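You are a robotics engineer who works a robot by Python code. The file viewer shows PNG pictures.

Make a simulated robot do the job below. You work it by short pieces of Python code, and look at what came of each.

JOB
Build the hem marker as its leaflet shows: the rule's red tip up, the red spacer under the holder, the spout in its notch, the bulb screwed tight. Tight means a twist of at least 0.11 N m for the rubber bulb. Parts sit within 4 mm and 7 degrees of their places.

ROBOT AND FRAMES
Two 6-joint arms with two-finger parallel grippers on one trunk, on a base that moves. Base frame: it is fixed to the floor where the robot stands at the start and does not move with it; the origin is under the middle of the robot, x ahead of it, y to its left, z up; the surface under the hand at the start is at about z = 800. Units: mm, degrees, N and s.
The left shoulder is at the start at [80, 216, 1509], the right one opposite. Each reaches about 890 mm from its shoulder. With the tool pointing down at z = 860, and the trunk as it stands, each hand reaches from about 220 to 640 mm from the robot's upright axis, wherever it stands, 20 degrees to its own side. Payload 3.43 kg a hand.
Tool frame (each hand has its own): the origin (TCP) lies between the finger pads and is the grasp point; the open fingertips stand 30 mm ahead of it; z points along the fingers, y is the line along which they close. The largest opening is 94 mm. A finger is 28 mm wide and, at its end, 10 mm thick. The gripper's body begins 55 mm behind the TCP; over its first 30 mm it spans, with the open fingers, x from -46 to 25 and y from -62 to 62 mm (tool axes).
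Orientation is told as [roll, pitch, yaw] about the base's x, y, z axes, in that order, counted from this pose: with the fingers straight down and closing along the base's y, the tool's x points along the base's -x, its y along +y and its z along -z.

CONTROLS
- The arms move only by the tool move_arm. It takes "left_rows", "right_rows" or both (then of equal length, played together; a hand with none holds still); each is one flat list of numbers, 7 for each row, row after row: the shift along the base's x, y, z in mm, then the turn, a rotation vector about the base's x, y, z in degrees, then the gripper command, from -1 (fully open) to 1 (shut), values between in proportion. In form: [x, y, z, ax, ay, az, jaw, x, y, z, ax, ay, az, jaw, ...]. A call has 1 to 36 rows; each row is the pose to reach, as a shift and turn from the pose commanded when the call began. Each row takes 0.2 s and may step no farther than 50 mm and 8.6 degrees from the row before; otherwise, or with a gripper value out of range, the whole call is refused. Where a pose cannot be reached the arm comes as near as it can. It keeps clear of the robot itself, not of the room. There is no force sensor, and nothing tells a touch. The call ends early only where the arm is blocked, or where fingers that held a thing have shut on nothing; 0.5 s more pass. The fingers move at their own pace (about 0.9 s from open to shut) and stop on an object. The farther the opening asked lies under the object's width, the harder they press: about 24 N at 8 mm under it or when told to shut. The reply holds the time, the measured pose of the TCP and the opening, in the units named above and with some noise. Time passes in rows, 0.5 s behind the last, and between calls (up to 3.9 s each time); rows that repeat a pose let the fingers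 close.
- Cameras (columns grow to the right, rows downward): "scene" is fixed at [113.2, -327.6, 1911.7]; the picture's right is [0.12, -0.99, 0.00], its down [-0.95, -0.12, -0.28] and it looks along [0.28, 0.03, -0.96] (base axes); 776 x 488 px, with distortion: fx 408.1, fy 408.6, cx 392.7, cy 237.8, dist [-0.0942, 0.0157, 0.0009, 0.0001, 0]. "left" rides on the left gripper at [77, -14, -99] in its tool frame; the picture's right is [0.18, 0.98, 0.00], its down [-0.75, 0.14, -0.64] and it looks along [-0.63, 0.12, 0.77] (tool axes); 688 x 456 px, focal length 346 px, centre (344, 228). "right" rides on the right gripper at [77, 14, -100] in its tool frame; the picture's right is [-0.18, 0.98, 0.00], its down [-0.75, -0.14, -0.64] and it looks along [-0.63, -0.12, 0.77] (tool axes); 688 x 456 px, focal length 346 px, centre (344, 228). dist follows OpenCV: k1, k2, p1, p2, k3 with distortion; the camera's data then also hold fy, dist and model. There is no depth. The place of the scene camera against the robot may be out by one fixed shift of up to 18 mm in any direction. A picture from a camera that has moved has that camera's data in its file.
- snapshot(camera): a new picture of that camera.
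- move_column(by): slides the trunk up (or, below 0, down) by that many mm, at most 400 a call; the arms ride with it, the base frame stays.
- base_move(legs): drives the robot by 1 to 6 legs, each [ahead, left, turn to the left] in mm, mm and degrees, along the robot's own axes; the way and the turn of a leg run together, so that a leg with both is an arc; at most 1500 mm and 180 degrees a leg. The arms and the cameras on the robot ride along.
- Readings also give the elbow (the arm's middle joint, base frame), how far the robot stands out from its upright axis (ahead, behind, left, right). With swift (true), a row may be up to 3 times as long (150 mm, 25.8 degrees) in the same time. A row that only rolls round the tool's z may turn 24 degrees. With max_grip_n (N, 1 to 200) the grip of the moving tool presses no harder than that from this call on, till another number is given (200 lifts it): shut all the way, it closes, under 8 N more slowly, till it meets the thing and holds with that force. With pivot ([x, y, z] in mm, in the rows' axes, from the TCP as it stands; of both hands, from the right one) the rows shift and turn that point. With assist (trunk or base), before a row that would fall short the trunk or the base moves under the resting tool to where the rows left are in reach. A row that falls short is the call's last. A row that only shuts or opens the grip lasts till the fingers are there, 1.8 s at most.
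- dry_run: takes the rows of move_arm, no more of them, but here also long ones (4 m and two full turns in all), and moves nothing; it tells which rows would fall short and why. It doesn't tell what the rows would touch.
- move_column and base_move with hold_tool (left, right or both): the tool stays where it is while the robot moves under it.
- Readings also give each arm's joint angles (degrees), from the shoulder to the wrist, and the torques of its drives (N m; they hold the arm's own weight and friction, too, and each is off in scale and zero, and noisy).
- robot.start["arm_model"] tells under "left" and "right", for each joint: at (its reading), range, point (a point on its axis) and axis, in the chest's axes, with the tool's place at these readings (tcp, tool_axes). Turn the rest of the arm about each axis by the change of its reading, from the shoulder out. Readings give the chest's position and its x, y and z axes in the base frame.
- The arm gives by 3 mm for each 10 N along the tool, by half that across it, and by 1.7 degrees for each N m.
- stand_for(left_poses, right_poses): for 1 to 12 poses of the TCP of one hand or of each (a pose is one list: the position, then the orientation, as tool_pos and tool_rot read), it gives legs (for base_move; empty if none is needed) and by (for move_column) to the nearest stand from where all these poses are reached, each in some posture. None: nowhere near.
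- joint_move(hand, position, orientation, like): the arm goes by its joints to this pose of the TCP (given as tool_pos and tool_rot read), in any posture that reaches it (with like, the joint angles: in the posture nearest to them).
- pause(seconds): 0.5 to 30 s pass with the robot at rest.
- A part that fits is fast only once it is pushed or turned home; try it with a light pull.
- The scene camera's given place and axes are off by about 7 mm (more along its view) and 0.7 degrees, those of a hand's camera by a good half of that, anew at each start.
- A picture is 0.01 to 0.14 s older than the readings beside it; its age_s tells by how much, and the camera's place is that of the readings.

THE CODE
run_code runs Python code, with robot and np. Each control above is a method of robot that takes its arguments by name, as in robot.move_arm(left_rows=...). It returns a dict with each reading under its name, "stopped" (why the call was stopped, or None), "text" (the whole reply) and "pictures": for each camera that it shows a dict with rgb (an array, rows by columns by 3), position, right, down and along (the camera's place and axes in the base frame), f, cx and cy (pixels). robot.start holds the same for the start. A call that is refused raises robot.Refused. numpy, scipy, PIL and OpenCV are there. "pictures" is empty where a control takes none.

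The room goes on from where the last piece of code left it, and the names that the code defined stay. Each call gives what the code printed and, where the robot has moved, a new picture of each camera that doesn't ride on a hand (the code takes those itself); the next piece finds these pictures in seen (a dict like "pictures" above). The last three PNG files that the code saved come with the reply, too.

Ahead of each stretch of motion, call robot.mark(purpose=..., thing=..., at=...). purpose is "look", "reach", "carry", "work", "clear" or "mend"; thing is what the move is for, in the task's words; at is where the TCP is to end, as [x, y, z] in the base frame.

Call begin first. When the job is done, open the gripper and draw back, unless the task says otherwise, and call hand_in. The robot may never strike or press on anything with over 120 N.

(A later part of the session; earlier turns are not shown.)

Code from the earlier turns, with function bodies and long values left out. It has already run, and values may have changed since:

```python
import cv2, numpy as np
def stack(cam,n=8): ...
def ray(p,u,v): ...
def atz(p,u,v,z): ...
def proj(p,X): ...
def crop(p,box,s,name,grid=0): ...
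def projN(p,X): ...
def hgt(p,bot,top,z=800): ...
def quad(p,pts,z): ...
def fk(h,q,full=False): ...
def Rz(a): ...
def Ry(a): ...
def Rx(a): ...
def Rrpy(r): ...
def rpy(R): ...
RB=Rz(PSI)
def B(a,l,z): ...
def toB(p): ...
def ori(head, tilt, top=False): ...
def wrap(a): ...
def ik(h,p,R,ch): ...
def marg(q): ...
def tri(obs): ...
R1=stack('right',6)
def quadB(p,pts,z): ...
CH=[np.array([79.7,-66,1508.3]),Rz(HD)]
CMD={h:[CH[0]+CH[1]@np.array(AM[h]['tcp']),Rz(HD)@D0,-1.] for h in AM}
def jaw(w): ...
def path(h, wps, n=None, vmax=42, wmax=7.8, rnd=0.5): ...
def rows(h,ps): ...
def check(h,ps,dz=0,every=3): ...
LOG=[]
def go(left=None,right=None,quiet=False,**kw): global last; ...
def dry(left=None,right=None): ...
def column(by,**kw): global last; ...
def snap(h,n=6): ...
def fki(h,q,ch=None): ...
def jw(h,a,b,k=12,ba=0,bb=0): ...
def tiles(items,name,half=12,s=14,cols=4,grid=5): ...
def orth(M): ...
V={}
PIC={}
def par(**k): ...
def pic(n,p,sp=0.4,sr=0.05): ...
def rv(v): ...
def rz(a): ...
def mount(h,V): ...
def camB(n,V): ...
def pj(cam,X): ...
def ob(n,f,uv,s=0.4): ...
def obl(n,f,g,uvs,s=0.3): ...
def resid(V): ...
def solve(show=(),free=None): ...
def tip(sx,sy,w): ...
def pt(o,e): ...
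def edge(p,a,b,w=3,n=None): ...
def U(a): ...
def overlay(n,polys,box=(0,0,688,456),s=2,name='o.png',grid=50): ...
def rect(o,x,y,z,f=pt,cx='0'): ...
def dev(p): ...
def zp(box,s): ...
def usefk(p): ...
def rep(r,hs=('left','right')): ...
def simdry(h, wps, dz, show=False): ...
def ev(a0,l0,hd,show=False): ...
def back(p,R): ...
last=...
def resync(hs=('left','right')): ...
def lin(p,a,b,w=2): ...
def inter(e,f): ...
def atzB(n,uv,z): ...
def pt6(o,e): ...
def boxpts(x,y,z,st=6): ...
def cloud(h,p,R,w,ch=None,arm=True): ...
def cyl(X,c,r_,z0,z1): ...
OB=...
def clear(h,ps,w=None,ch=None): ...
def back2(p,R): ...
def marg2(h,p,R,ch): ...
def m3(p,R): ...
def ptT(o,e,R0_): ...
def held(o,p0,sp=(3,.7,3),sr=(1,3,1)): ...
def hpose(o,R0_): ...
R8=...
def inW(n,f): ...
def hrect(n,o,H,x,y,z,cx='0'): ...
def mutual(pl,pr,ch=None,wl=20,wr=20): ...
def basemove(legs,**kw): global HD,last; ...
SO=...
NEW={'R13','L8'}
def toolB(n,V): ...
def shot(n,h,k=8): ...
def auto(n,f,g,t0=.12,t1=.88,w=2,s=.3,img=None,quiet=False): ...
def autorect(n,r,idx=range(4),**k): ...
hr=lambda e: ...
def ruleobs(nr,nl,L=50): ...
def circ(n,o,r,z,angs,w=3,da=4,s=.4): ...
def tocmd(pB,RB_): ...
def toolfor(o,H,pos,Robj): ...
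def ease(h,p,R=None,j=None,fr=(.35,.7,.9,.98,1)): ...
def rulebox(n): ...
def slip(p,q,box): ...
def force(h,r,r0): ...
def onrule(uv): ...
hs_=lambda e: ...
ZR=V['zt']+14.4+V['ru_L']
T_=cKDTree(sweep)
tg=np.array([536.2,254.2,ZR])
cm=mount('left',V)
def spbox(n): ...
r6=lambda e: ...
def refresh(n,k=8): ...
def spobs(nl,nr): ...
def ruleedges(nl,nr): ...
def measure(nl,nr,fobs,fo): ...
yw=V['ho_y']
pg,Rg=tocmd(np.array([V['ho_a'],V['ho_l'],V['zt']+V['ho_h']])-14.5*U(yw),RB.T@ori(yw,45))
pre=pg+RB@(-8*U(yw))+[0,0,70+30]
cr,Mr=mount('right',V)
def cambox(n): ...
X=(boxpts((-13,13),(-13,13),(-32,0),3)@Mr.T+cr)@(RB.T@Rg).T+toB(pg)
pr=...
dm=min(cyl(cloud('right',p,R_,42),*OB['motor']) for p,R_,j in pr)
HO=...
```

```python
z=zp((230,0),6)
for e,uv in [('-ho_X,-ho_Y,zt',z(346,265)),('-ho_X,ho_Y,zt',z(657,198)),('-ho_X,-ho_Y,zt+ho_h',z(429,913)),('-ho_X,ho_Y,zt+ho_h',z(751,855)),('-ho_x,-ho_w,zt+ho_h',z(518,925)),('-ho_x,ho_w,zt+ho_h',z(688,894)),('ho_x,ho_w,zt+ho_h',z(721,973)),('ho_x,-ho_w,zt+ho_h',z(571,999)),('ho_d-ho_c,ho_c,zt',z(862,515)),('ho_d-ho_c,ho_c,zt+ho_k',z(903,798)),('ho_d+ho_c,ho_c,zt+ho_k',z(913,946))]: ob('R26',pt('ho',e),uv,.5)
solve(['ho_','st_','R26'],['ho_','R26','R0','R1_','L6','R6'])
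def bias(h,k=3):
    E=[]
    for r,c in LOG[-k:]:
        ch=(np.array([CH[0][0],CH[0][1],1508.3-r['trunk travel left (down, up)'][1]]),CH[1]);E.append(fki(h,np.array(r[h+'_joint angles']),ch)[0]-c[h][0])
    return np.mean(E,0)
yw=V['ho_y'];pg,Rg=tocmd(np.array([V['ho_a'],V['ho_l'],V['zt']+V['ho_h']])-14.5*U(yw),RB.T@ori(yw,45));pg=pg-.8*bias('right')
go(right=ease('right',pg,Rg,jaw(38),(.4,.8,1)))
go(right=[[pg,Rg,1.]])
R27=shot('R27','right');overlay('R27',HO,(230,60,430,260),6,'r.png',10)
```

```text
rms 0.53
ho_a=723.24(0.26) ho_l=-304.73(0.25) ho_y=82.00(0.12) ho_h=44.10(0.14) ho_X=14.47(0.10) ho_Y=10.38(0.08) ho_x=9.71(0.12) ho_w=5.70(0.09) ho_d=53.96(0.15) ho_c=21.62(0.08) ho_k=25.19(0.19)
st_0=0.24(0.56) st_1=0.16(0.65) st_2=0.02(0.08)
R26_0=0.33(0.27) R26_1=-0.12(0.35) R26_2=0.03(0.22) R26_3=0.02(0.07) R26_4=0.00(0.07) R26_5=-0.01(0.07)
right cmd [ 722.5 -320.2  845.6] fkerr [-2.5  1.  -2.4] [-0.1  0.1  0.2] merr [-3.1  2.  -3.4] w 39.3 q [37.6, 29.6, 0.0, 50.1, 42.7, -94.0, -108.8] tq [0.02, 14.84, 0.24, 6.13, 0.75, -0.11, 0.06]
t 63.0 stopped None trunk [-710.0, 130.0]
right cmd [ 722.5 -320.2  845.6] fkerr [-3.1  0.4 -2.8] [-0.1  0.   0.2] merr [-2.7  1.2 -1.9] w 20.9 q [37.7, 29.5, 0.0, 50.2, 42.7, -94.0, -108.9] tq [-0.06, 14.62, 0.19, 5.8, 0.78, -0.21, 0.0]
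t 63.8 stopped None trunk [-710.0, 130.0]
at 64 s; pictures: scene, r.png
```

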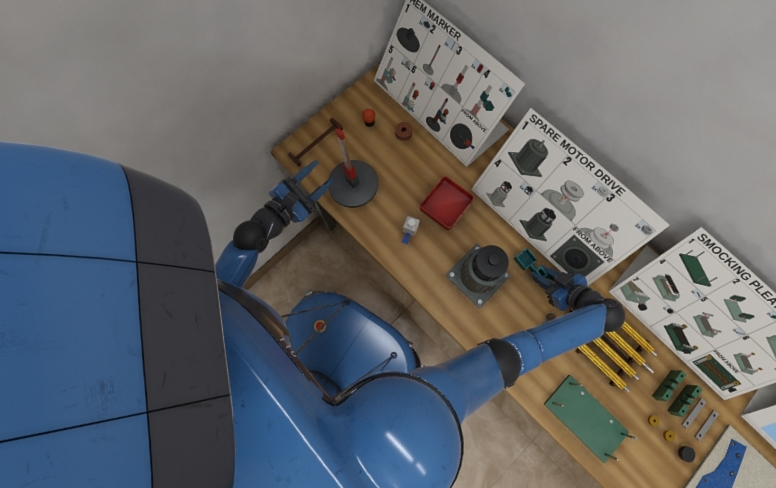

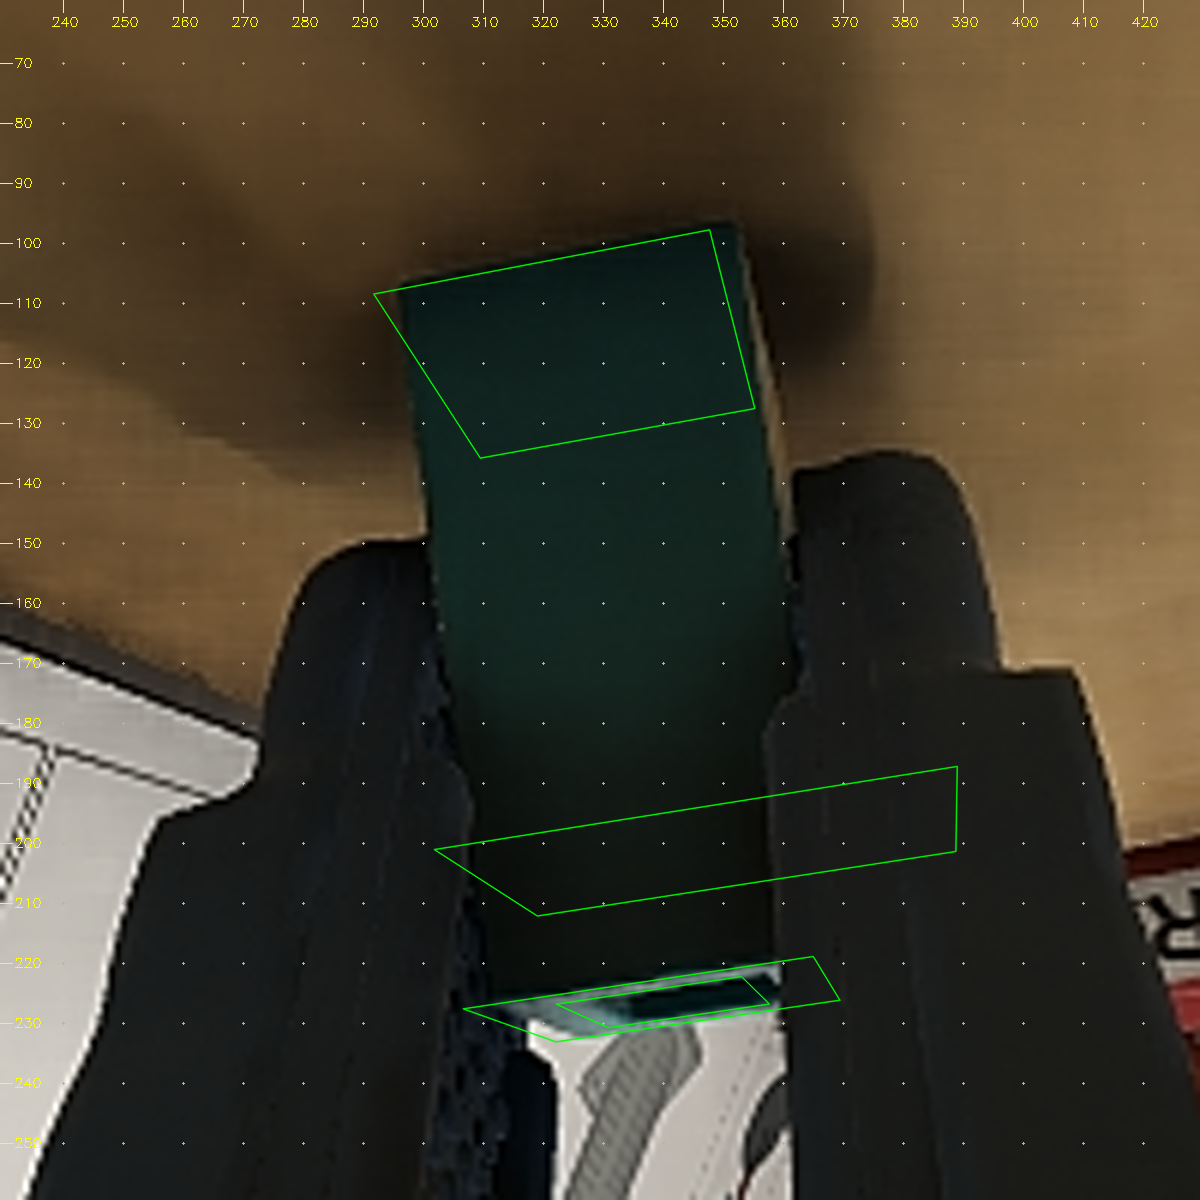

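```python
robot.mark(purpose='carry',thing='holder',at=B(533,242,1152).round().tolist())
column(130);R28=shot('R28','right');L22=shot('L22','left')
H4=ori(0,45).T@RB
t,Rt=toolB('R27',V);c=Rt.T@(pt('ho','0,0,zt')(V)-t);c[1]=0;held('h4',c,(.8,.7,.8),(.4,1,.5))
hh=lambda e:ptT('h4',e,H4)
for e0,e1,t0,t1 in [('-ho_X,-ho_Y,0','-ho_X,ho_Y,0',.1,.9),('-ho_X,-ho_Y,0','-ho_X,-ho_Y,ho_h',.03,.35),('-ho_X,ho_Y,0','-ho_X,ho_Y,ho_h',.03,.35),('ho_X,-ho_Y,ho_h','ho_X,ho_Y,ho_h',.1,.7)]:
    auto('right',hh(e0),hh(e1),t0,t1,3,img=R28)
solve(['h4'],['h4'])
ptop,Rtop=toolfor('h4',H4,[533,255,ZR+16],rz(91.3));ptop=ptop-bias('right')
pr=path('right',[(B(735,-170,1045),ori(84,45),None),(B(690,0,1120),ori(87,45),None),(ptop+B(25,-115,4),Rtop,None),(ptop+B(0,-6,0),Rtop,None)])+[[ptop,Rtop,1.]]
check('right',pr);clear('right',pr,21)
hp=np.array([hh(f'{x},{y},{z}')(V) for x,y,z in boxpts((-15,76),(-22,22),(0,25),11)])
print([round(min(cyl(hp@(RB.T@R_).T+toB(p),*OB[k]) for p,R_,j in pr),1) for k in ('motor','rule')])
for q in ([4,-37,0,130,25,-22,118],[4,-36,0,131,25,-23,118],[3,-37,0,131.5,25,-22,115]):
    p,R_=fki('left',np.array(q,float));pb=toB(p);Rb=RB.T@R_;cam=(pb+Rb@cm[0],Rb@cm[1]);d=tg-cam[0]
    print(pb,pj(cam,tg),pj(cam,tg+[0,0,15]),pj(cam,tg+[-22,76,15]),np.degrees([np.arctan2(-d[2],np.hypot(*d[:2])),np.arctan2(d[1],d[0])]),np.linalg.norm(d),T_.query(cloud('left',p,R_,45))[0].min(),marg2('left',p,R_,CH))
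def hobox(n): return [hrect(n,'h4',H4,'ho_X','ho_Y','0'),hrect(n,'h4',H4,'ho_c','ho_c','0','ho_d'),hrect(n,'h4',H4,'ho_c','ho_c','ho_k','ho_d'),hrect(n,'h4',H4,'ho_X','ho_Y','ho_h')]
overlay('R28',hobox('R28'),(230,60,430,260),5,'r.png',10)
```

```text
left cmd [ 424.6  233.2 1161.5] fkerr [ 1.8 -0.2  0.9] [0.3 0.1 0.2] merr [ 3.   0.8 -0.4] w 45.5 q [4.0, -41.7, 0.0, 138.1, 21.4, -21.9, 123.4] tq [0.54, -3.5, 0.39, 6.56, 0.2, 0.78, 0.04]
right cmd [ 722.5 -320.2  975.6] fkerr [-2.8  1.5 -2.8] [-0.3  0.2  0.3] merr [-2.6  1.7 -2.6] w 20.9 q [37.5, 29.5, 0.0, 50.3, 42.5, -94.0, -108.7] tq [0.14, 15.9, 0.27, 6.46, 1.29, -0.43, 0.01]
t 66.0 stopped None trunk [-840.0, 0.0]
right [301. 107.] [346.  98.] shift 1.2 1.2 in 1.00
right [296. 111.] [301. 149.] shift 0.2 0.1 in 1.00
right [352. 101.] [358. 139.] shift 0.9 0.6 in 0.89
right [330. 232.] [359. 228.] shift 1.3 0.8 in 0.79
rms 0.53
h4_0=19.90(0.25) h4_1=0.25(0.15) h4_2=40.40(0.43) h4_3=0.23(0.25) h4_4=0.52(0.48) h4_5=-0.08(0.46)
0 [ 724. -302.  984.] [  36.   28.    0.   54.   43.  -95. -105.] m20 el [ 417. -328. 1207.] wr [ 704. -445. 1129.]
3 [ 733. -191. 1035.] [ 23.  23.   0.  72.  45. -96. -89.] m19 el [ 403. -281. 1190.] wr [ 717. -335. 1180.]
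6 [ 712.  -82. 1084.] [ 10.  20.   0.  86.  45. -96. -74.] m19 el [ 385. -243. 1180.] wr [ 700. -226. 1229.]
9 [ 669.   20. 1126.] [ -3.  18.   0.  96.  42. -95. -60.] m20 el [ 370. -210. 1175.] wr [ 663. -125. 1271.]
12 [ 583.  103. 1152.] [-17.  13.   0. 108.  38. -93. -48.] m22 el [ 333. -190. 1165.] wr [ 584.  -43. 1296.]
15 [ 541.  213. 1156.] [-32.  19.   0. 100.  31. -85. -39.] m30 el [ 336. -143. 1177.] wr [ 543.   67. 1299.]
17 [ 536.  239. 1155.] [-35.  21.   0.  97.  30. -82. -38.] m33 el [ 339. -129. 1183.] wr [ 539.   93. 1299.]
right clear {'motor': (43.0, 2), 'rule': (29.9, 17)}
[np.float64(42.4), np.float64(18.4)]
[ 447.6  234.9 1116.9] [331.2 114.6] [318.7  93.4] [196.6 165. ] [35.5 21.3] 201.25621834696412 7.925077628679178 13.999999999999986
[ 454.6  235.7 1128.5] [341.3 140.6] [329.8 121.5] [210.8 189.5] [38.7 21.8] 203.52053011478705 2.038608517288758 15.000000000000021
[ 450.6  229.9 1130.4] [334.5 143.2] [321.7 125.3] [211.8 196.7] [37.2 23.9] 209.70638292858197 6.299508351134957 13.999999999999982
at 66 s; pictures: scene, r.png
```

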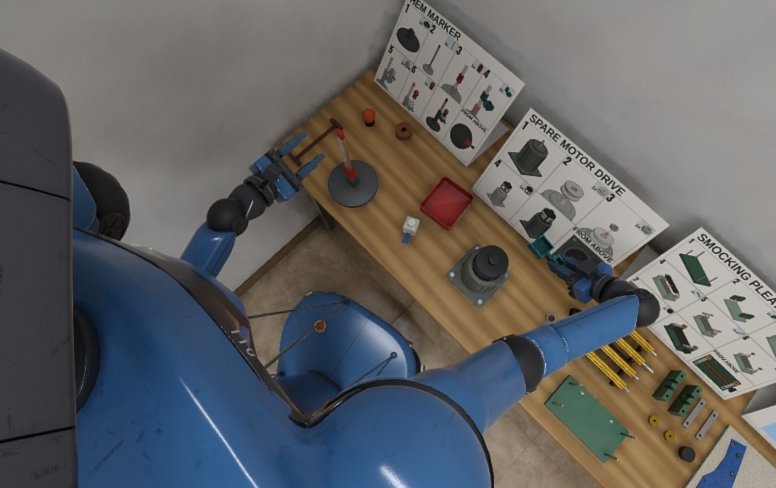

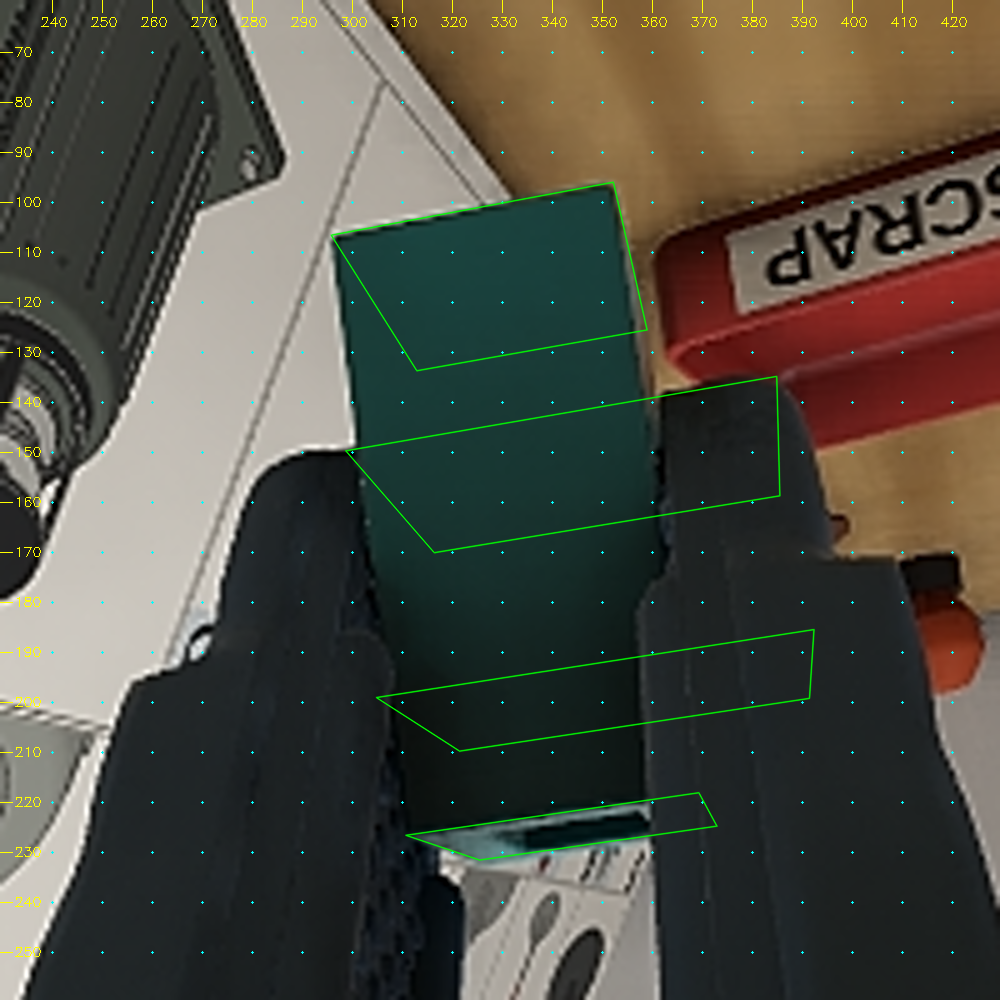

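```python
print(pj(camB('L22',V),tg),mutual([CMD['left']]*(len(pr)+3),pr+[[ptop-[0,0,dz],Rtop,1] for dz in (60,120,190)],None,45))
if dry(right=pr):
    go(right=pr)
L23=shot('L23','left',10);R29=shot('R29','right',10)
par(r2_a=(533,8),r2_l=(255,8),r2_y=(91.3,2),r2_z=(V['rt_z'],.4),r2_r=(0,1.5),r2_p=(0,1.5))
r6=lambda e:pt6('r2',e);RT=[rect('r2','ru_w','ru_t','0',pt6),rect('r2','ru_w','ru_t','-rt_red',pt6)]
overlay('L23',RT+hobox('R29')[:3],(190,50,410,250),6,'a.png',10)
overlay('R29',RT+hobox('R29')[:1],(260,0,380,140),8,'b.png',10)
```

```text
[364.6 150.4] 29.526024086549455
every row is in reach
right cmd [ 536.1  238.9 1154.9] fkerr [-1.7  1.3 -3.3] [-0.2 -0.   0.1] merr [-1.1  3.7 -1.9] w 20.9 q [-34.8, 20.9, 0.0, 96.4, 29.3, -82.0, -38.1] tq [0.15, 15.39, 0.45, 7.88, 0.84, 1.01, 0.0]
t 69.9 stopped None trunk [-840.0, 0.0]
at 70 s; pictures: scene, a.png, b.png
```

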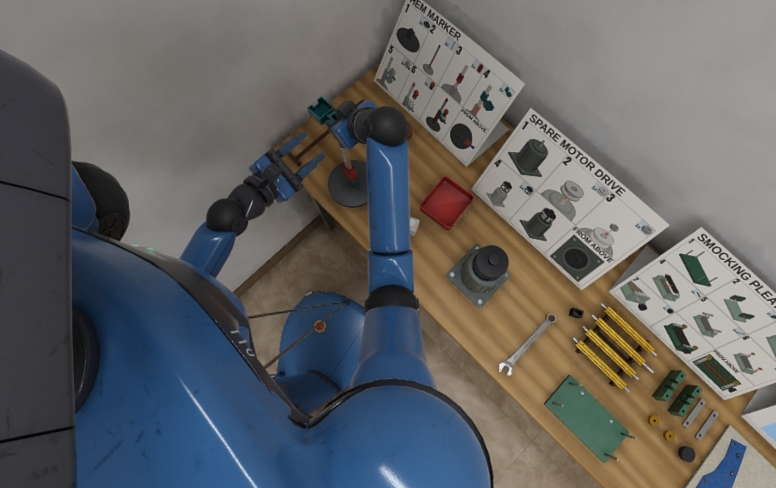

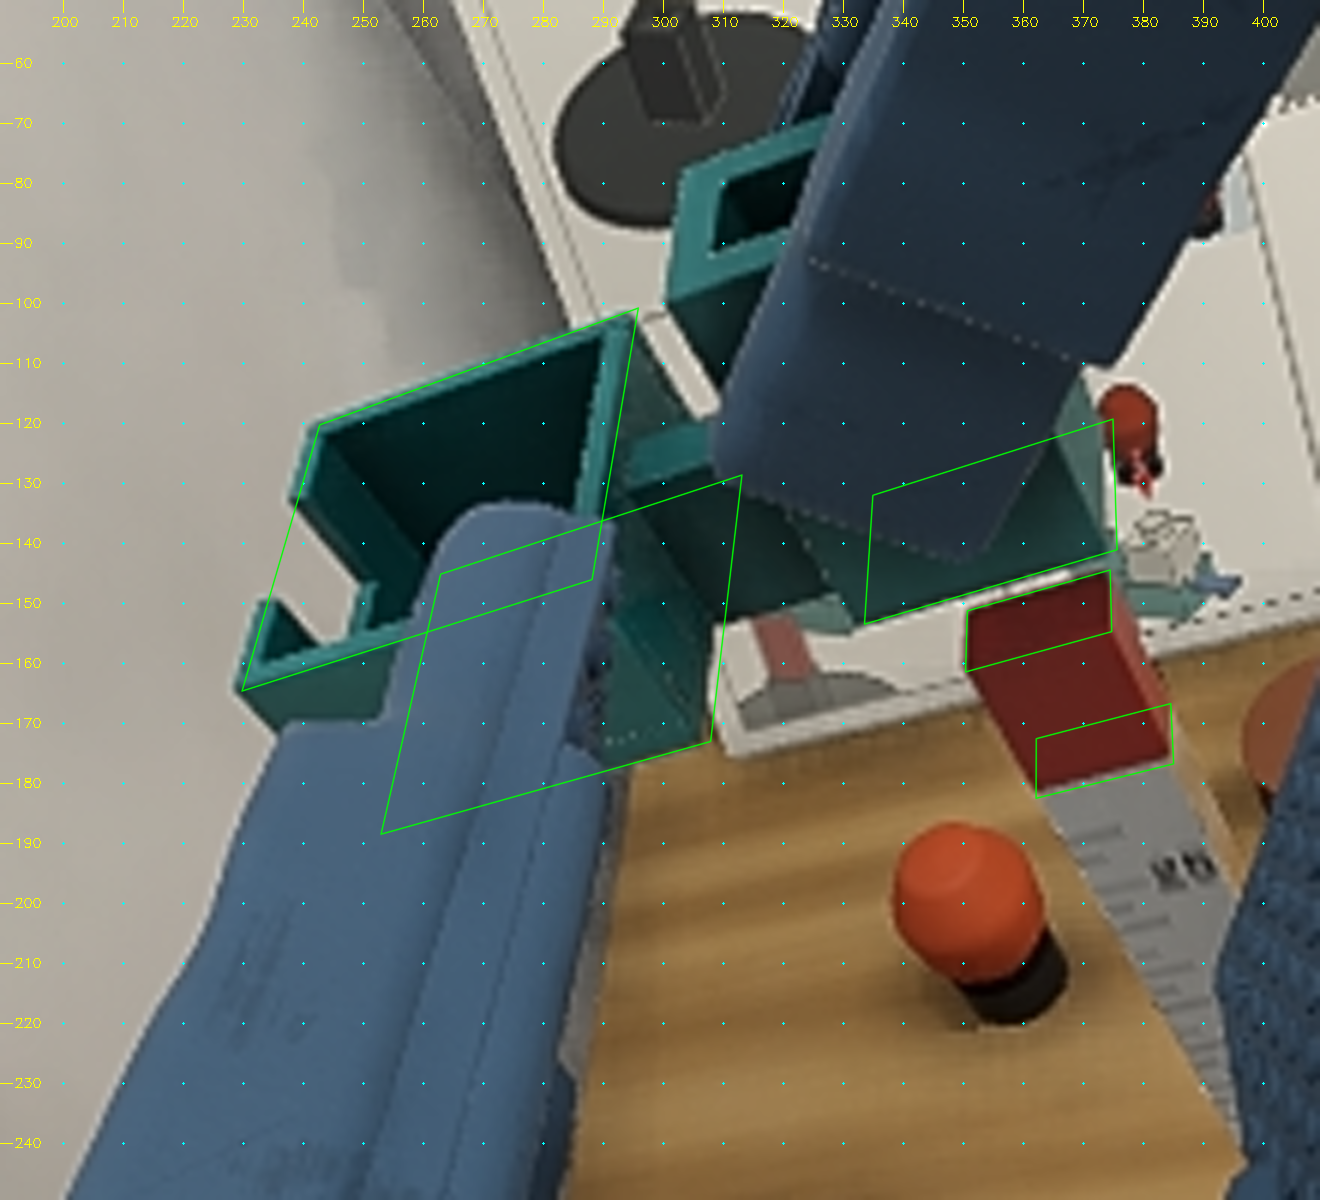

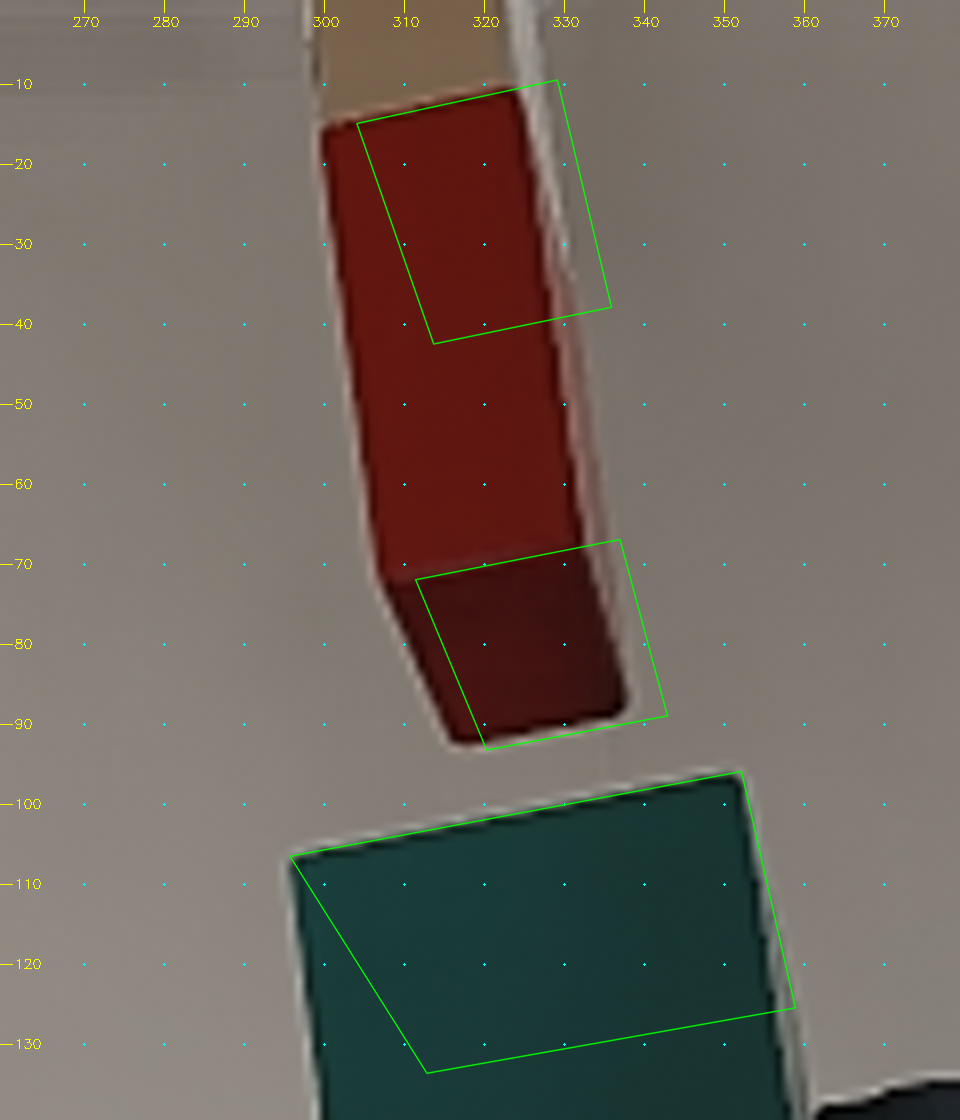

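```python
z=zp((260,0),8)
for e,uv in [('-ru_w,-ru_t,0',z(377,584)),('-ru_w,ru_t,0',z(584,543)),('ru_w,ru_t,0',z(631,714)),('ru_w,-ru_t,0',z(450,747))]: ob('R29',r6(e),uv)
z=zp((190,50),6)
for e,uv in [('ru_w,ru_t,0',z(964,667)),('ru_w,-ru_t,0',z(966,607)),('-ru_w,-ru_t,0',z(1110,566))]: ob('L23',r6(e),uv)
for e,uv in [('ho_X,-ho_Y,ho_h',z(679,172)),('ho_X,ho_Y,ho_h',z(664,303)),('ho_x,-ho_w,ho_h',z(720,183)),('ho_x,ho_w,ho_h',z(712,254))]: ob('L23',inW('R29',hh(e)),uv,.5)
solve([],['r2_','R29','L23'])
def hoobs(nl,nr,quiet=True):
    f=lambda e:inW(nr,hh(e));k=dict(w=2.5,quiet=quiet)
    auto(nl,f('ho_d+ho_c,-ho_c,ho_k'),f('ho_d-ho_c,-ho_c,ho_k'),.1,.7,**k);auto(nl,f('ho_d+ho_c,-ho_c,ho_k'),f('ho_d+ho_c,ho_c,ho_k'),.04,.25,**k)
    auto(nl,f('ho_X,-ho_Y,ho_h'),f('ho_X,ho_Y,ho_h'),.15,.9,**k);auto(nl,f('ho_d-ho_c,ho_c,0'),f('ho_d-ho_c,0,0'),.15,.75,**k);auto(nl,f('ho_X,ho_Y,0'),f('-ho_X,ho_Y,0'),.03,.2,**k)
def ruleedges(nl,nr):
    k=dict(w=3,quiet=True)
    auto(nl,r6('ru_w,ru_t,0'),r6('ru_w,ru_t,-24'),.35,.88,**k);auto(nl,r6('ru_w,ru_t,-rt_red'),r6('-ru_w,ru_t,-rt_red'),**k)
    auto(nr,r6('-ru_w,-ru_t,0'),r6('-ru_w,-ru_t,-22'),.25,.95,w=5,quiet=True);auto(nr,r6('-ru_w,-ru_t,-rt_red'),r6('-ru_w,ru_t,-rt_red'),.25,.75,w=4,quiet=True)
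hoobs('L23','R29',False);ruleedges('L23','R29')
solve(['r2_','h4','rt_red'],['r2_','R29','L23','h4','rt_red','ho_c','ho_d'])
print(inW('R29',hh('0,0,0'))(V),inW('R29',hh('0,0,100'))(V),inW('R29',hh('100,0,0'))(V))
def delta(h,n,o,H,pos,Robj):
    # command change that takes the held part from its measured pose to the wanted one
    t,Rt=toolB(n,V);c,Rh=hpose(o,H);Rw=Robj@Rh.T;tw=np.array(pos)-Rw@c
    return CMD[h][0]+RB@(tw-t),RB@Rw@Rt.T@RB.T@CMD[h][1]
p,R_=delta('right','R29','h4',H4,[V['r2_a'],V['r2_l'],V['r2_z']+3],rz(V['r2_y']))
go(right=ease('right',p,R_))
d=measure('L24','R30',hoobs,hh)
overlay('L24',RT+hobox('R30'),(220,70,400,210),6,'a.png',10)
overlay('R30',RT+hobox('R30')[:1],(260,20,380,140),7,'b.png',10)
```

```text
rms 0.53
L23 [247. 119.] [278. 108.] shift 1.3 1.8 in 0.88
L23 [241. 123.] [239. 131.] shift 0.9 0.7 in 0.56
L23 [303.  81.] [300.  98.] shift 0.3 0.2 in 0.94
L23 [307. 170.] [309. 156.] shift 0.4 0.8 in 0.86
L23 [334. 154.] [341. 152.] shift 0.1 0.1 in 1.00
rms 0.56
 outlier L23 [279.  109.2] [1.]
r2_a=534.58(0.37) r2_l=255.29(0.39) r2_y=90.94(0.44) r2_z=1094.05(0.28) r2_r=-0.06(0.36) r2_p=0.52(0.38)
h4_0=19.73(0.14) h4_1=0.44(0.09) h4_2=40.65(0.24) h4_3=0.63(0.20) h4_4=0.44(0.21) h4_5=0.69(0.31)
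rt_red=23.22(0.07)
[ 533.6  255.7 1109.2] [ 534.3  256.  1209.2] [ 529.7  355.6 1108.9]
right cmd [ 536.4  238.4 1142.7] fkerr [-1.7  1.  -1.8] [-0.  -0.   0.1] merr [-2.   2.  -2.1] w 20.9 q [-35.0, 19.7, 0.0, 96.0, 28.6, -79.5, -38.0] tq [0.28, 14.69, 0.36, 7.88, 0.84, 1.18, -0.02]
t 71.1 stopped None trunk [-840.0, 0.0]
rms 0.58
 outlier L23 [279.  109.2] [1.]
to go [ 0.2 -0.1 -3.4]
at 71 s; pictures: scene, a.png, b.png
```

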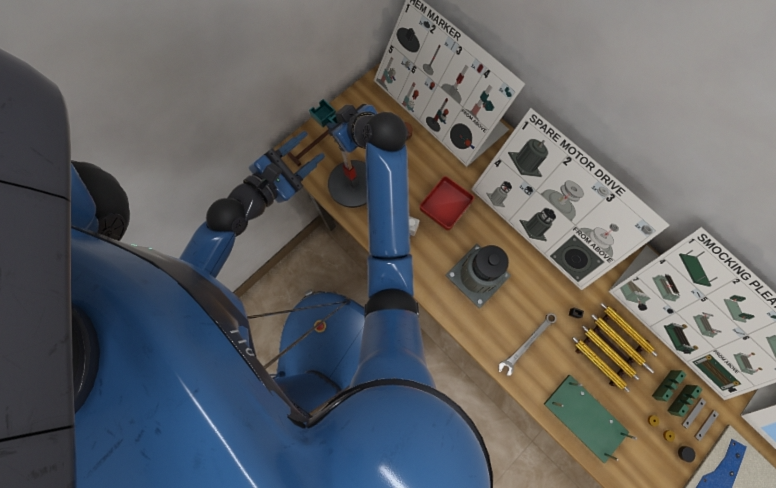

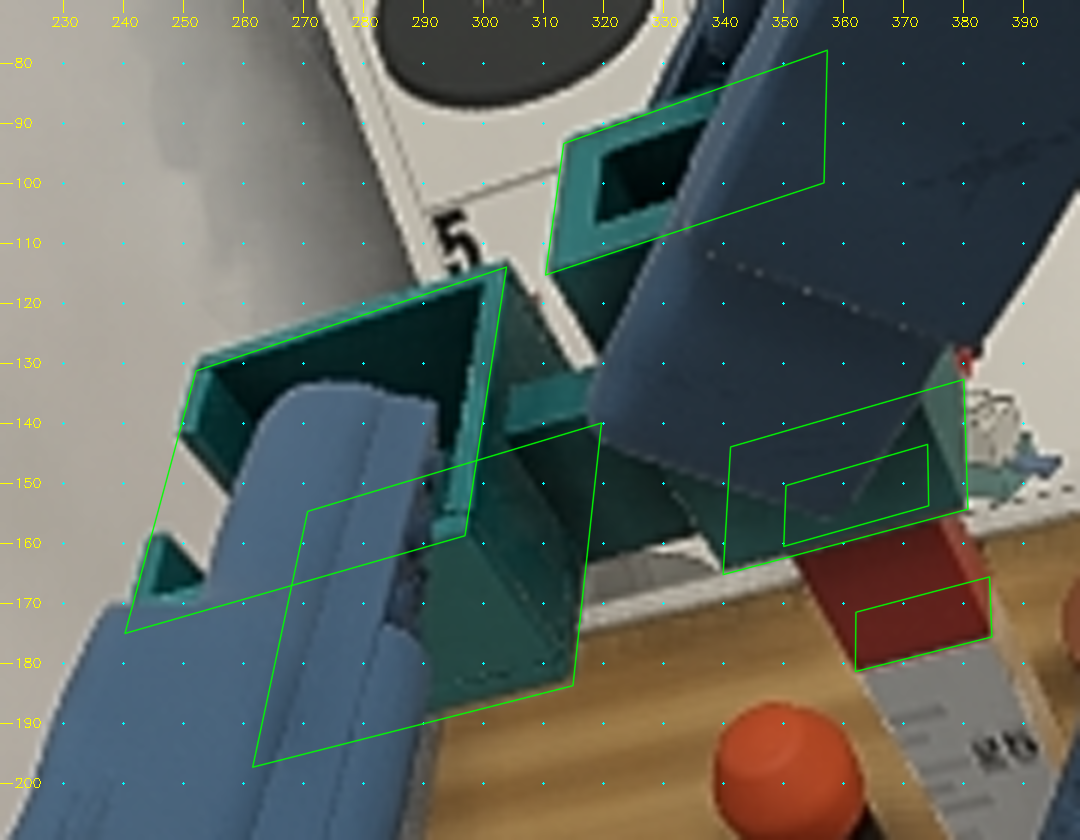

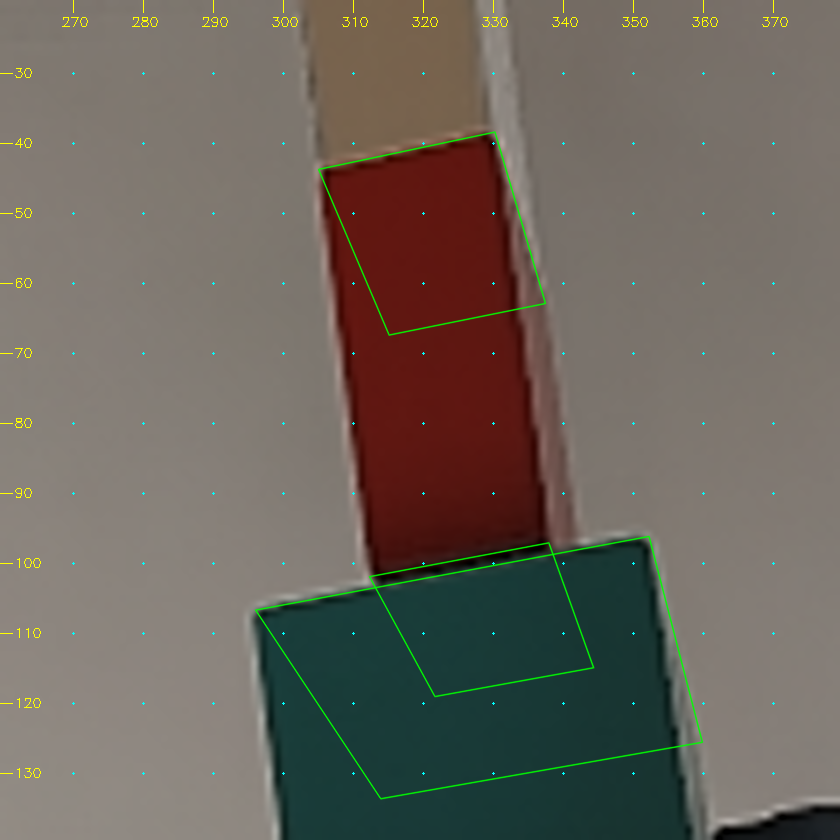

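```python
rfree=last;p0=CMD['right'][0]+B(d[0],d[1],0);R_=CMD['right'][1]
go(right=[[p0-[0,0,dz],R_,1.] for dz in (1.5,3.2,5,6.8)])
print(force('right',last,rfree))
d=measure('L25','R31',hoobs,hh)
overlay('L25',RT+hobox('R31'),(220,70,400,210),5,'a.png',10)
overlay('R31',RT+hobox('R31')[:1],(260,20,380,140),6,'b.png',10)
```

```text
right cmd [ 536.7  238.2 1135.9] fkerr [-3.  -0.1 -2.6] [-0.1  0.   0.1] merr [-3.   1.3 -2.5] w 20.9 q [-35.0, 19.1, 0.0, 95.5, 28.7, -78.6, -38.5] tq [-0.27, 15.2, 0.12, 7.64, 0.82, 1.1, -0.01]
t 72.7 stopped None trunk [-840.0, 0.0]
[-0.2  0.6 -0.7]
rms 0.58
 outlier L23 [279.  109.2] [1.]
to go [0.8 0.7 3.1]
at 73 s; pictures: scene, a.png, b.png
```

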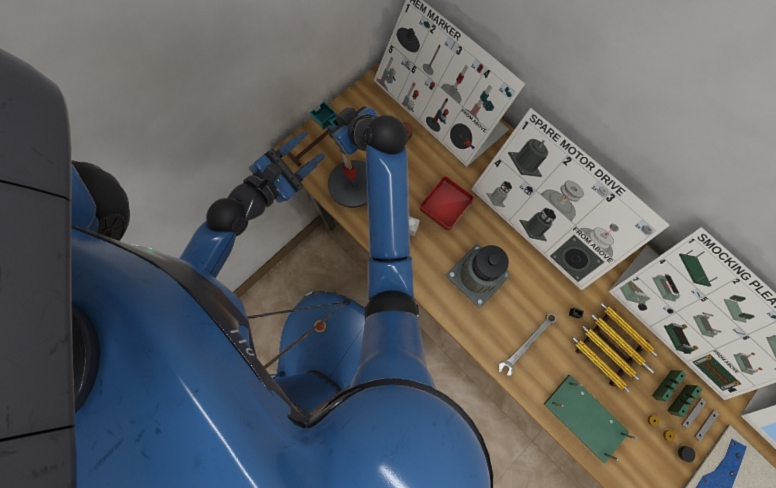

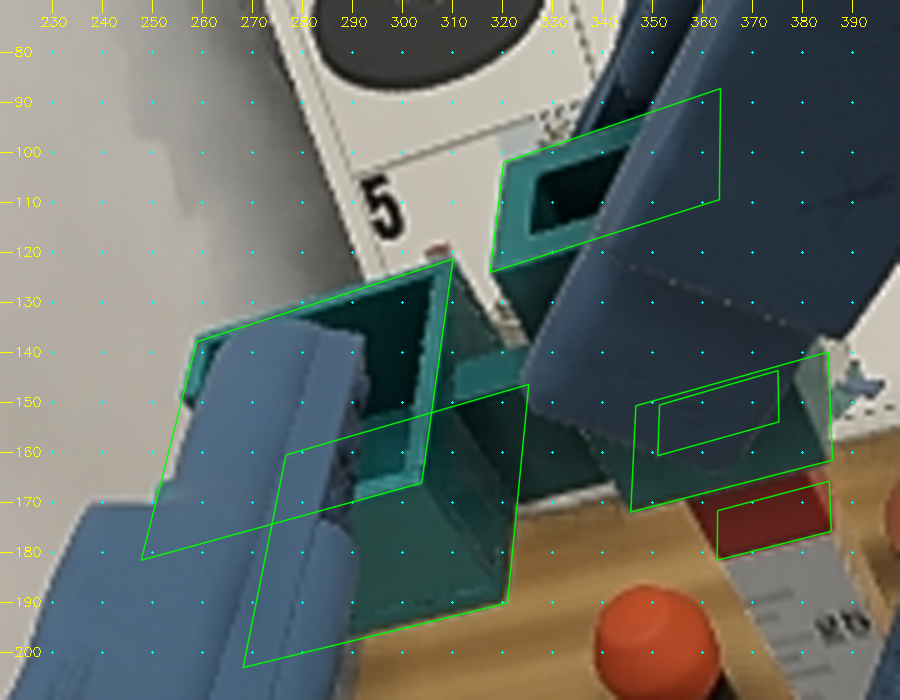

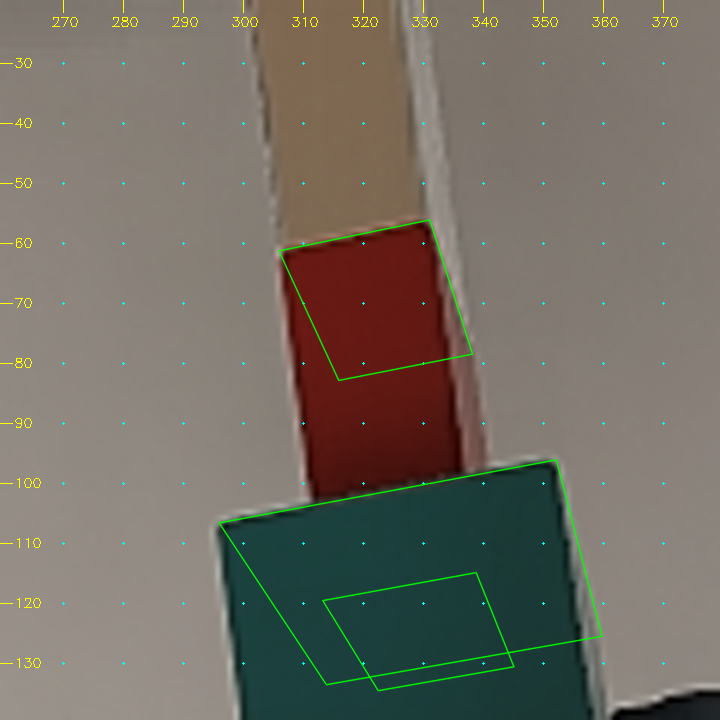

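```python
ZS=V['zt']+V['so_z']+V['sp_h']
pe,Re=delta('right','R31','h4',H4,[V['so_a']-.3,V['so_l']+.4,ZS-0.3],rz(91.0))
p0=CMD['right'][0].copy()
ds=np.array([4,12,24,40,60,81,102,123,142,157,167,172.5,175])/175
pr=ease('right',pe,Re,fr=ds)
for w,f in zip(pr,ds): w[0][:2]=p0[:2]+(pe-p0)[:2]*min(1,f*4)
robot.mark(purpose='carry',thing='holder',at=pe.round().tolist())
if dry(right=pr): go(right=pr)
R32=shot('R32','right');L26=shot('L26','left');print(inW('R32',hh('0,0,0'))(V),ZS)
overlay('R32',SO[:1]+hobox('R32')[:1],name='r.png');crop(R32,(270,50,390,150),8,'a.png',10)
crop(R8,(50,45,235,225),6,'b.png',10);
```

```text
every row is in reach
right cmd [538.9 238.4 961.2] fkerr [-3.4  1.  -1. ] [0.  0.3 0.1] merr [-3.8  1.8 -0.6] w 20.9 q [-34.9, 18.3, 0.0, 65.3, 36.6, -52.5, -56.7] tq [0.56, 13.97, 0.26, 6.29, 0.66, 0.74, -0.06]
t 75.6 stopped None trunk [-840.0, 0.0]
[535.4 254.8 917.7] 916.4095505355386
at 76 s; pictures: scene, r.png, a.png, b.png
```

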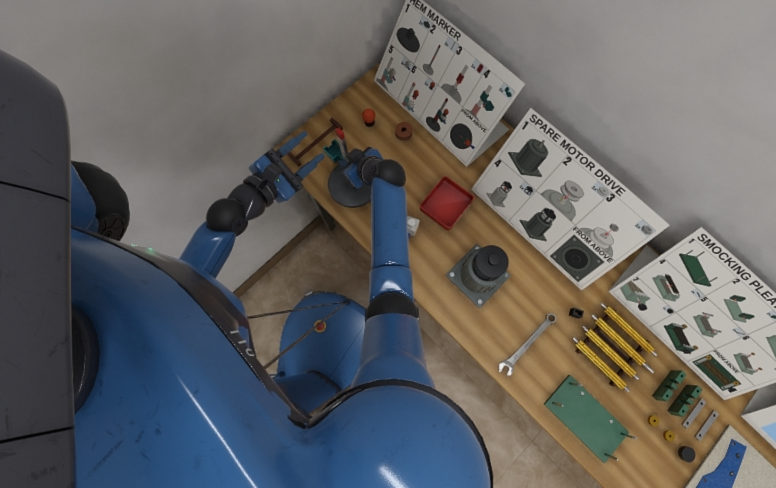

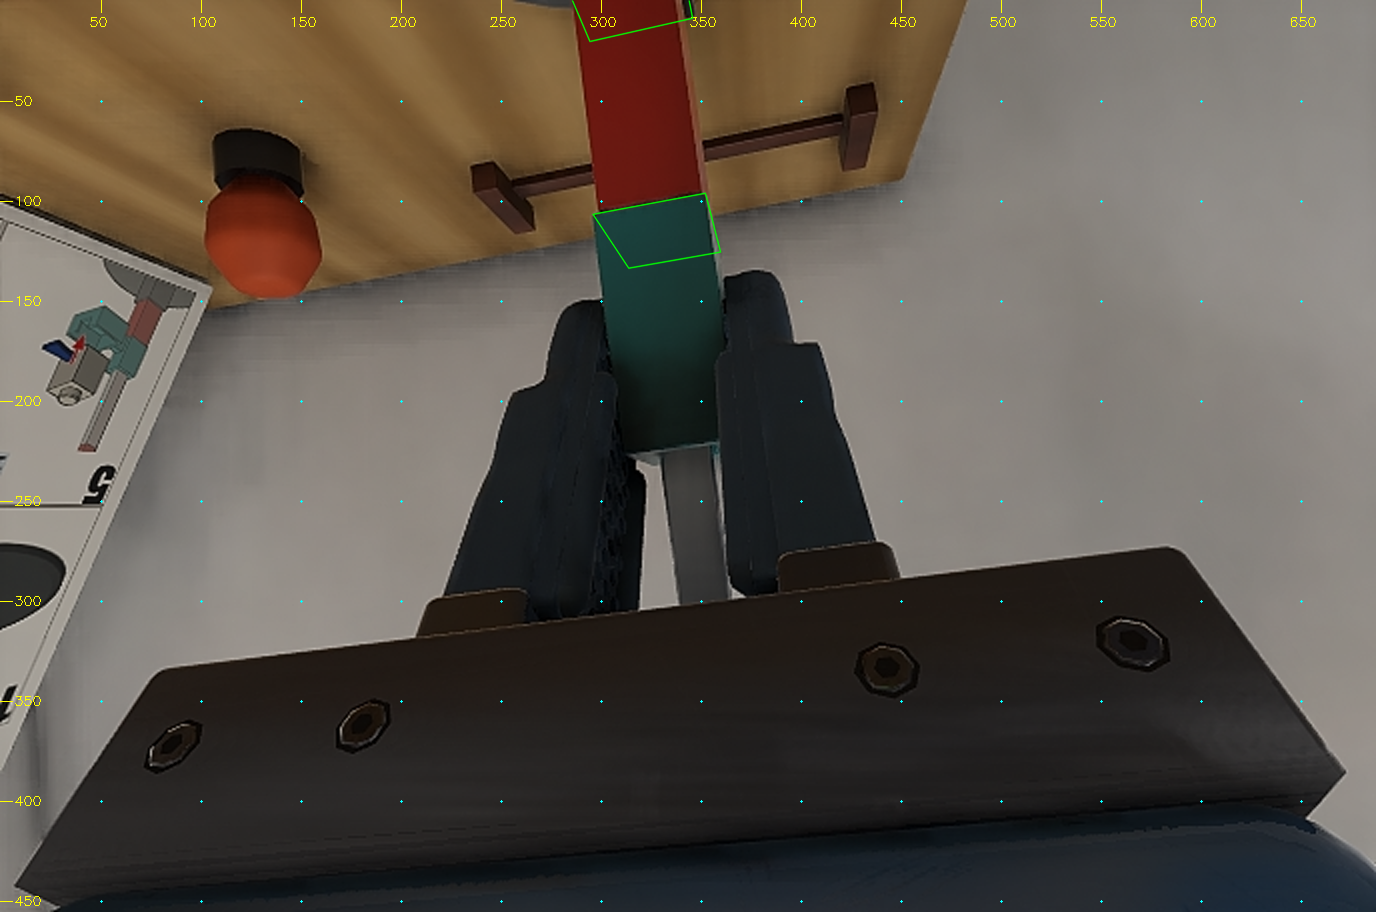

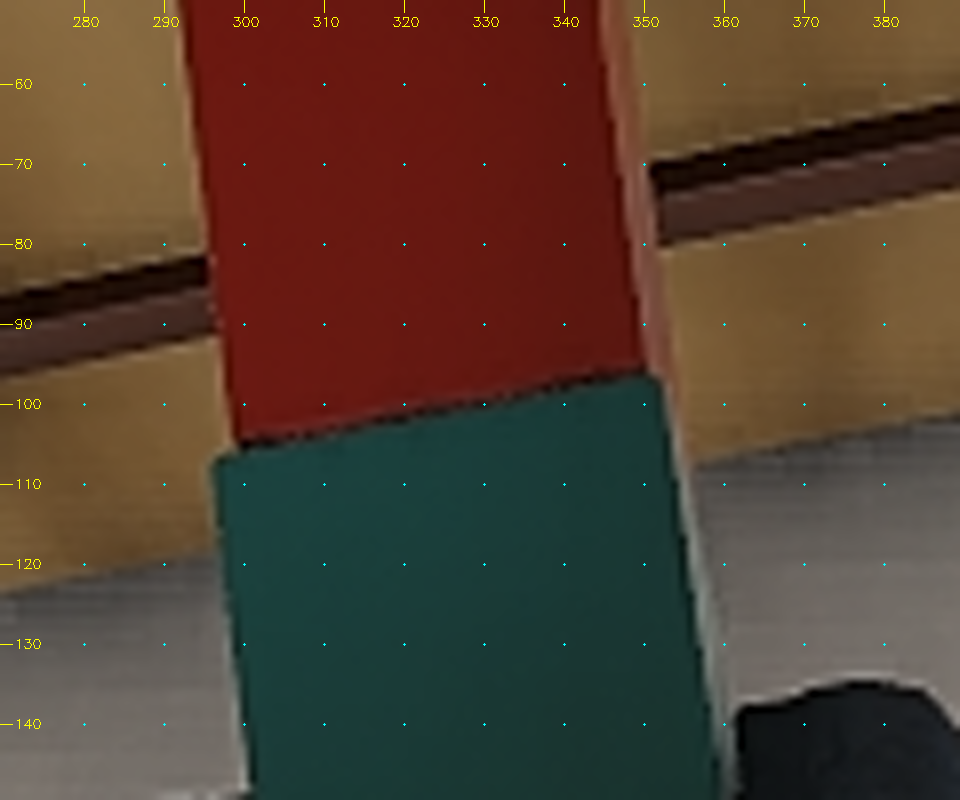

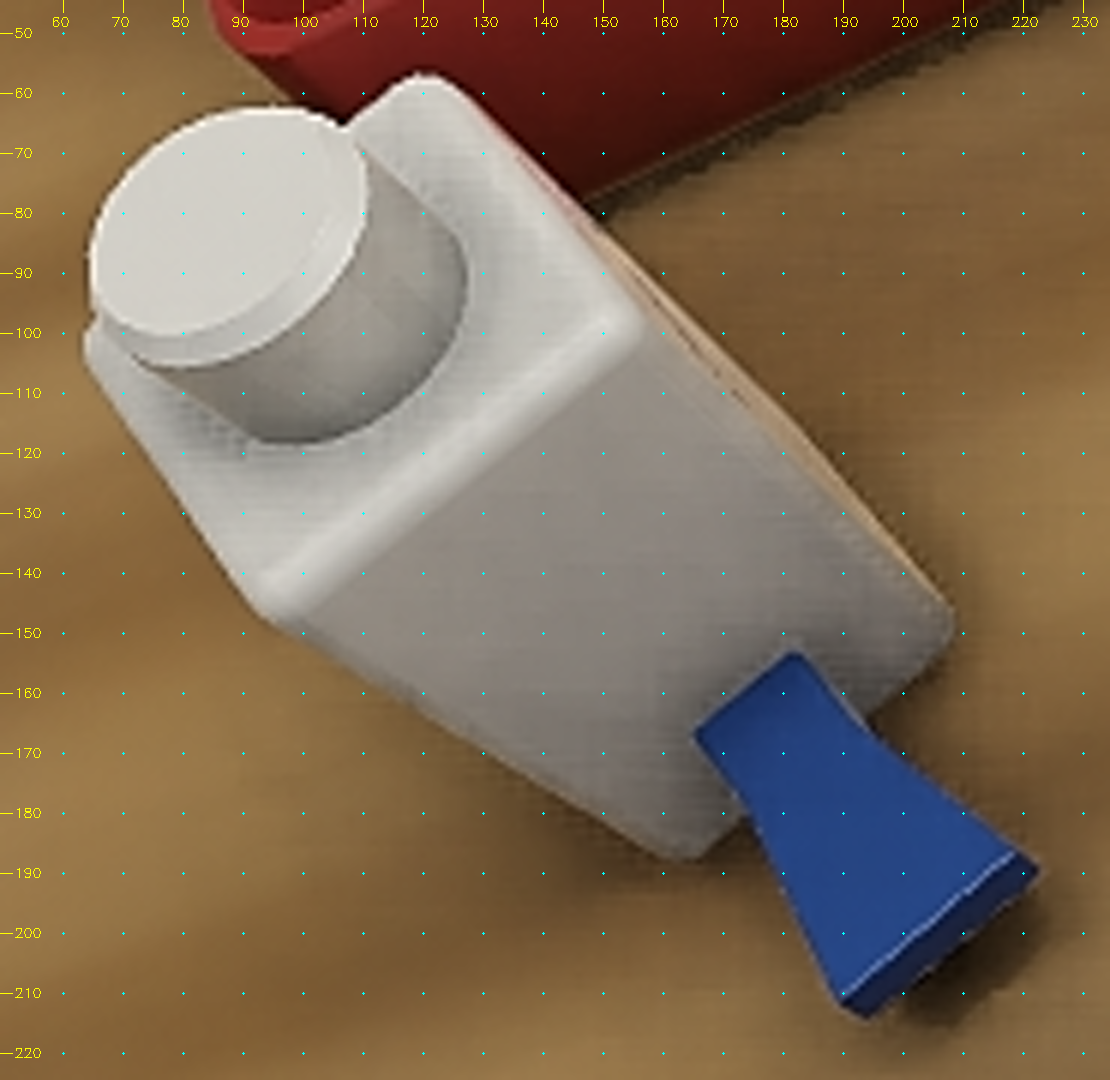

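```python
NEW.discard('R8')
par(bo_s=(15,5),bo_t=(5,2),bo_w0=(6,2),bo_w1=(11,3),bo_L=(55,8))
SPO=['bo_X,-bo_w0,Z+bo_s','bo_X,bo_w0,Z+bo_s','bo_L,bo_w1,Z+bo_s','bo_L,-bo_w1,Z+bo_s']
for e,uv in zip(SPO+['bo_L,-bo_w1,Z+bo_s-bo_t','bo_L,bo_w1,Z+bo_s-bo_t','0,0,Z+bo_n'],[(165.2,166.7),(182,152.7),(218.8,185.5),(188.5,211.3),(193.8,214.6),(223,190),(85.7,81.3)]): ob('R8',pt('bo',e.replace('Z','zt')),uv,.5)
for e,uv in [(SPO[1],(546.3,42.3)),(SPO[0],(558.5,42.5)),(SPO[3],(578.7,1))]: ob('R0',pt('bo',e.replace('Z','zt')),uv,.5)
solve(['bo_'],['bo_','R8'])
BO=[rect('bo','bo_X','bo_X','zt+bo_h'),rect('bo','bo_X','bo_X','zt'),[pt('bo',e.replace('Z','zt')) for e in SPO]]
overlay('R8',BO,(50,45,235,225),5,'a.png',10)
# bulb silhouettes
def mask(n,box):
    x0,y0,x1,y1=box;a=cv2.resize(PIC[n]['rgb'][y0:y1,x0:x1],None,fx=4,fy=4,interpolation=cv2.INTER_CUBIC).astype(float)
    m=((a[...,0]>2.05*a[...,1])&(a[...,0]>45)).astype(np.uint8);cs,_=cv2.findContours(m,cv2.RETR_EXTERNAL,cv2.CHAIN_APPROX_NONE);c=max(cs,key=len)[:,0]
    return (c+.5)/4-.5+[x0,y0]
def triB(obs):
    A=np.zeros((3,3));b_=np.zeros(3)
    for n,uv in obs:
        c,M=camB(n,V);d=M@np.array([(uv[0]-343.5)/346.1,(uv[1]-227.5)/346.1,1]);d/=np.linalg.norm(d);Q=np.eye(3)-np.outer(d,d);A+=Q;b_+=Q@c
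    return np.linalg.solve(A,b_)
MS={n:mask(n,b_) for n,b_ in dict(R25=(80,100,165,205),R32=(90,55,170,160),L6=(55,160,145,235),L8=(185,80,245,150),L1=(360,250,415,315),L23=(330,180,375,225)).items()}
cb=triB([(n,(m.min(0)+m.max(0))/2) for n,m in MS.items()]);print(cb)
def ring(c,r_,z): return [np.array([c[0]+r_*np.cos(a),c[1]+r_*np.sin(a),z]) for a in np.linspace(0,2*np.pi,40)]
overlay('R25',[ring(cb,15,800.4),ring(cb,15,816),ring(cb,20,846),ring(cb,10,866)],(80,100,165,205),9,'b.png',10)
overlay('L6',[ring(cb,15,800.4),ring(cb,15,816),ring(cb,20,846),ring(cb,10,866)],(55,160,145,235),9,'c.png',10)
```

```text
rms 0.61
 outlier L23 [279.  109.2] [1.]
bo_a=562.65(0.17) bo_l=36.13(0.17) bo_y=204.97(0.25) bo_n=60.16(0.23) bo_h=48.00(4.00) bo_X=18.19(0.28) bo_s=14.43(0.42) bo_t=5.00(0.38) bo_w0=5.74(0.16) bo_w1=9.81(0.13) bo_L=49.23(0.28)
[711.7 374.5 839.5]
at 76 s; pictures: a.png, b.png, c.png
```

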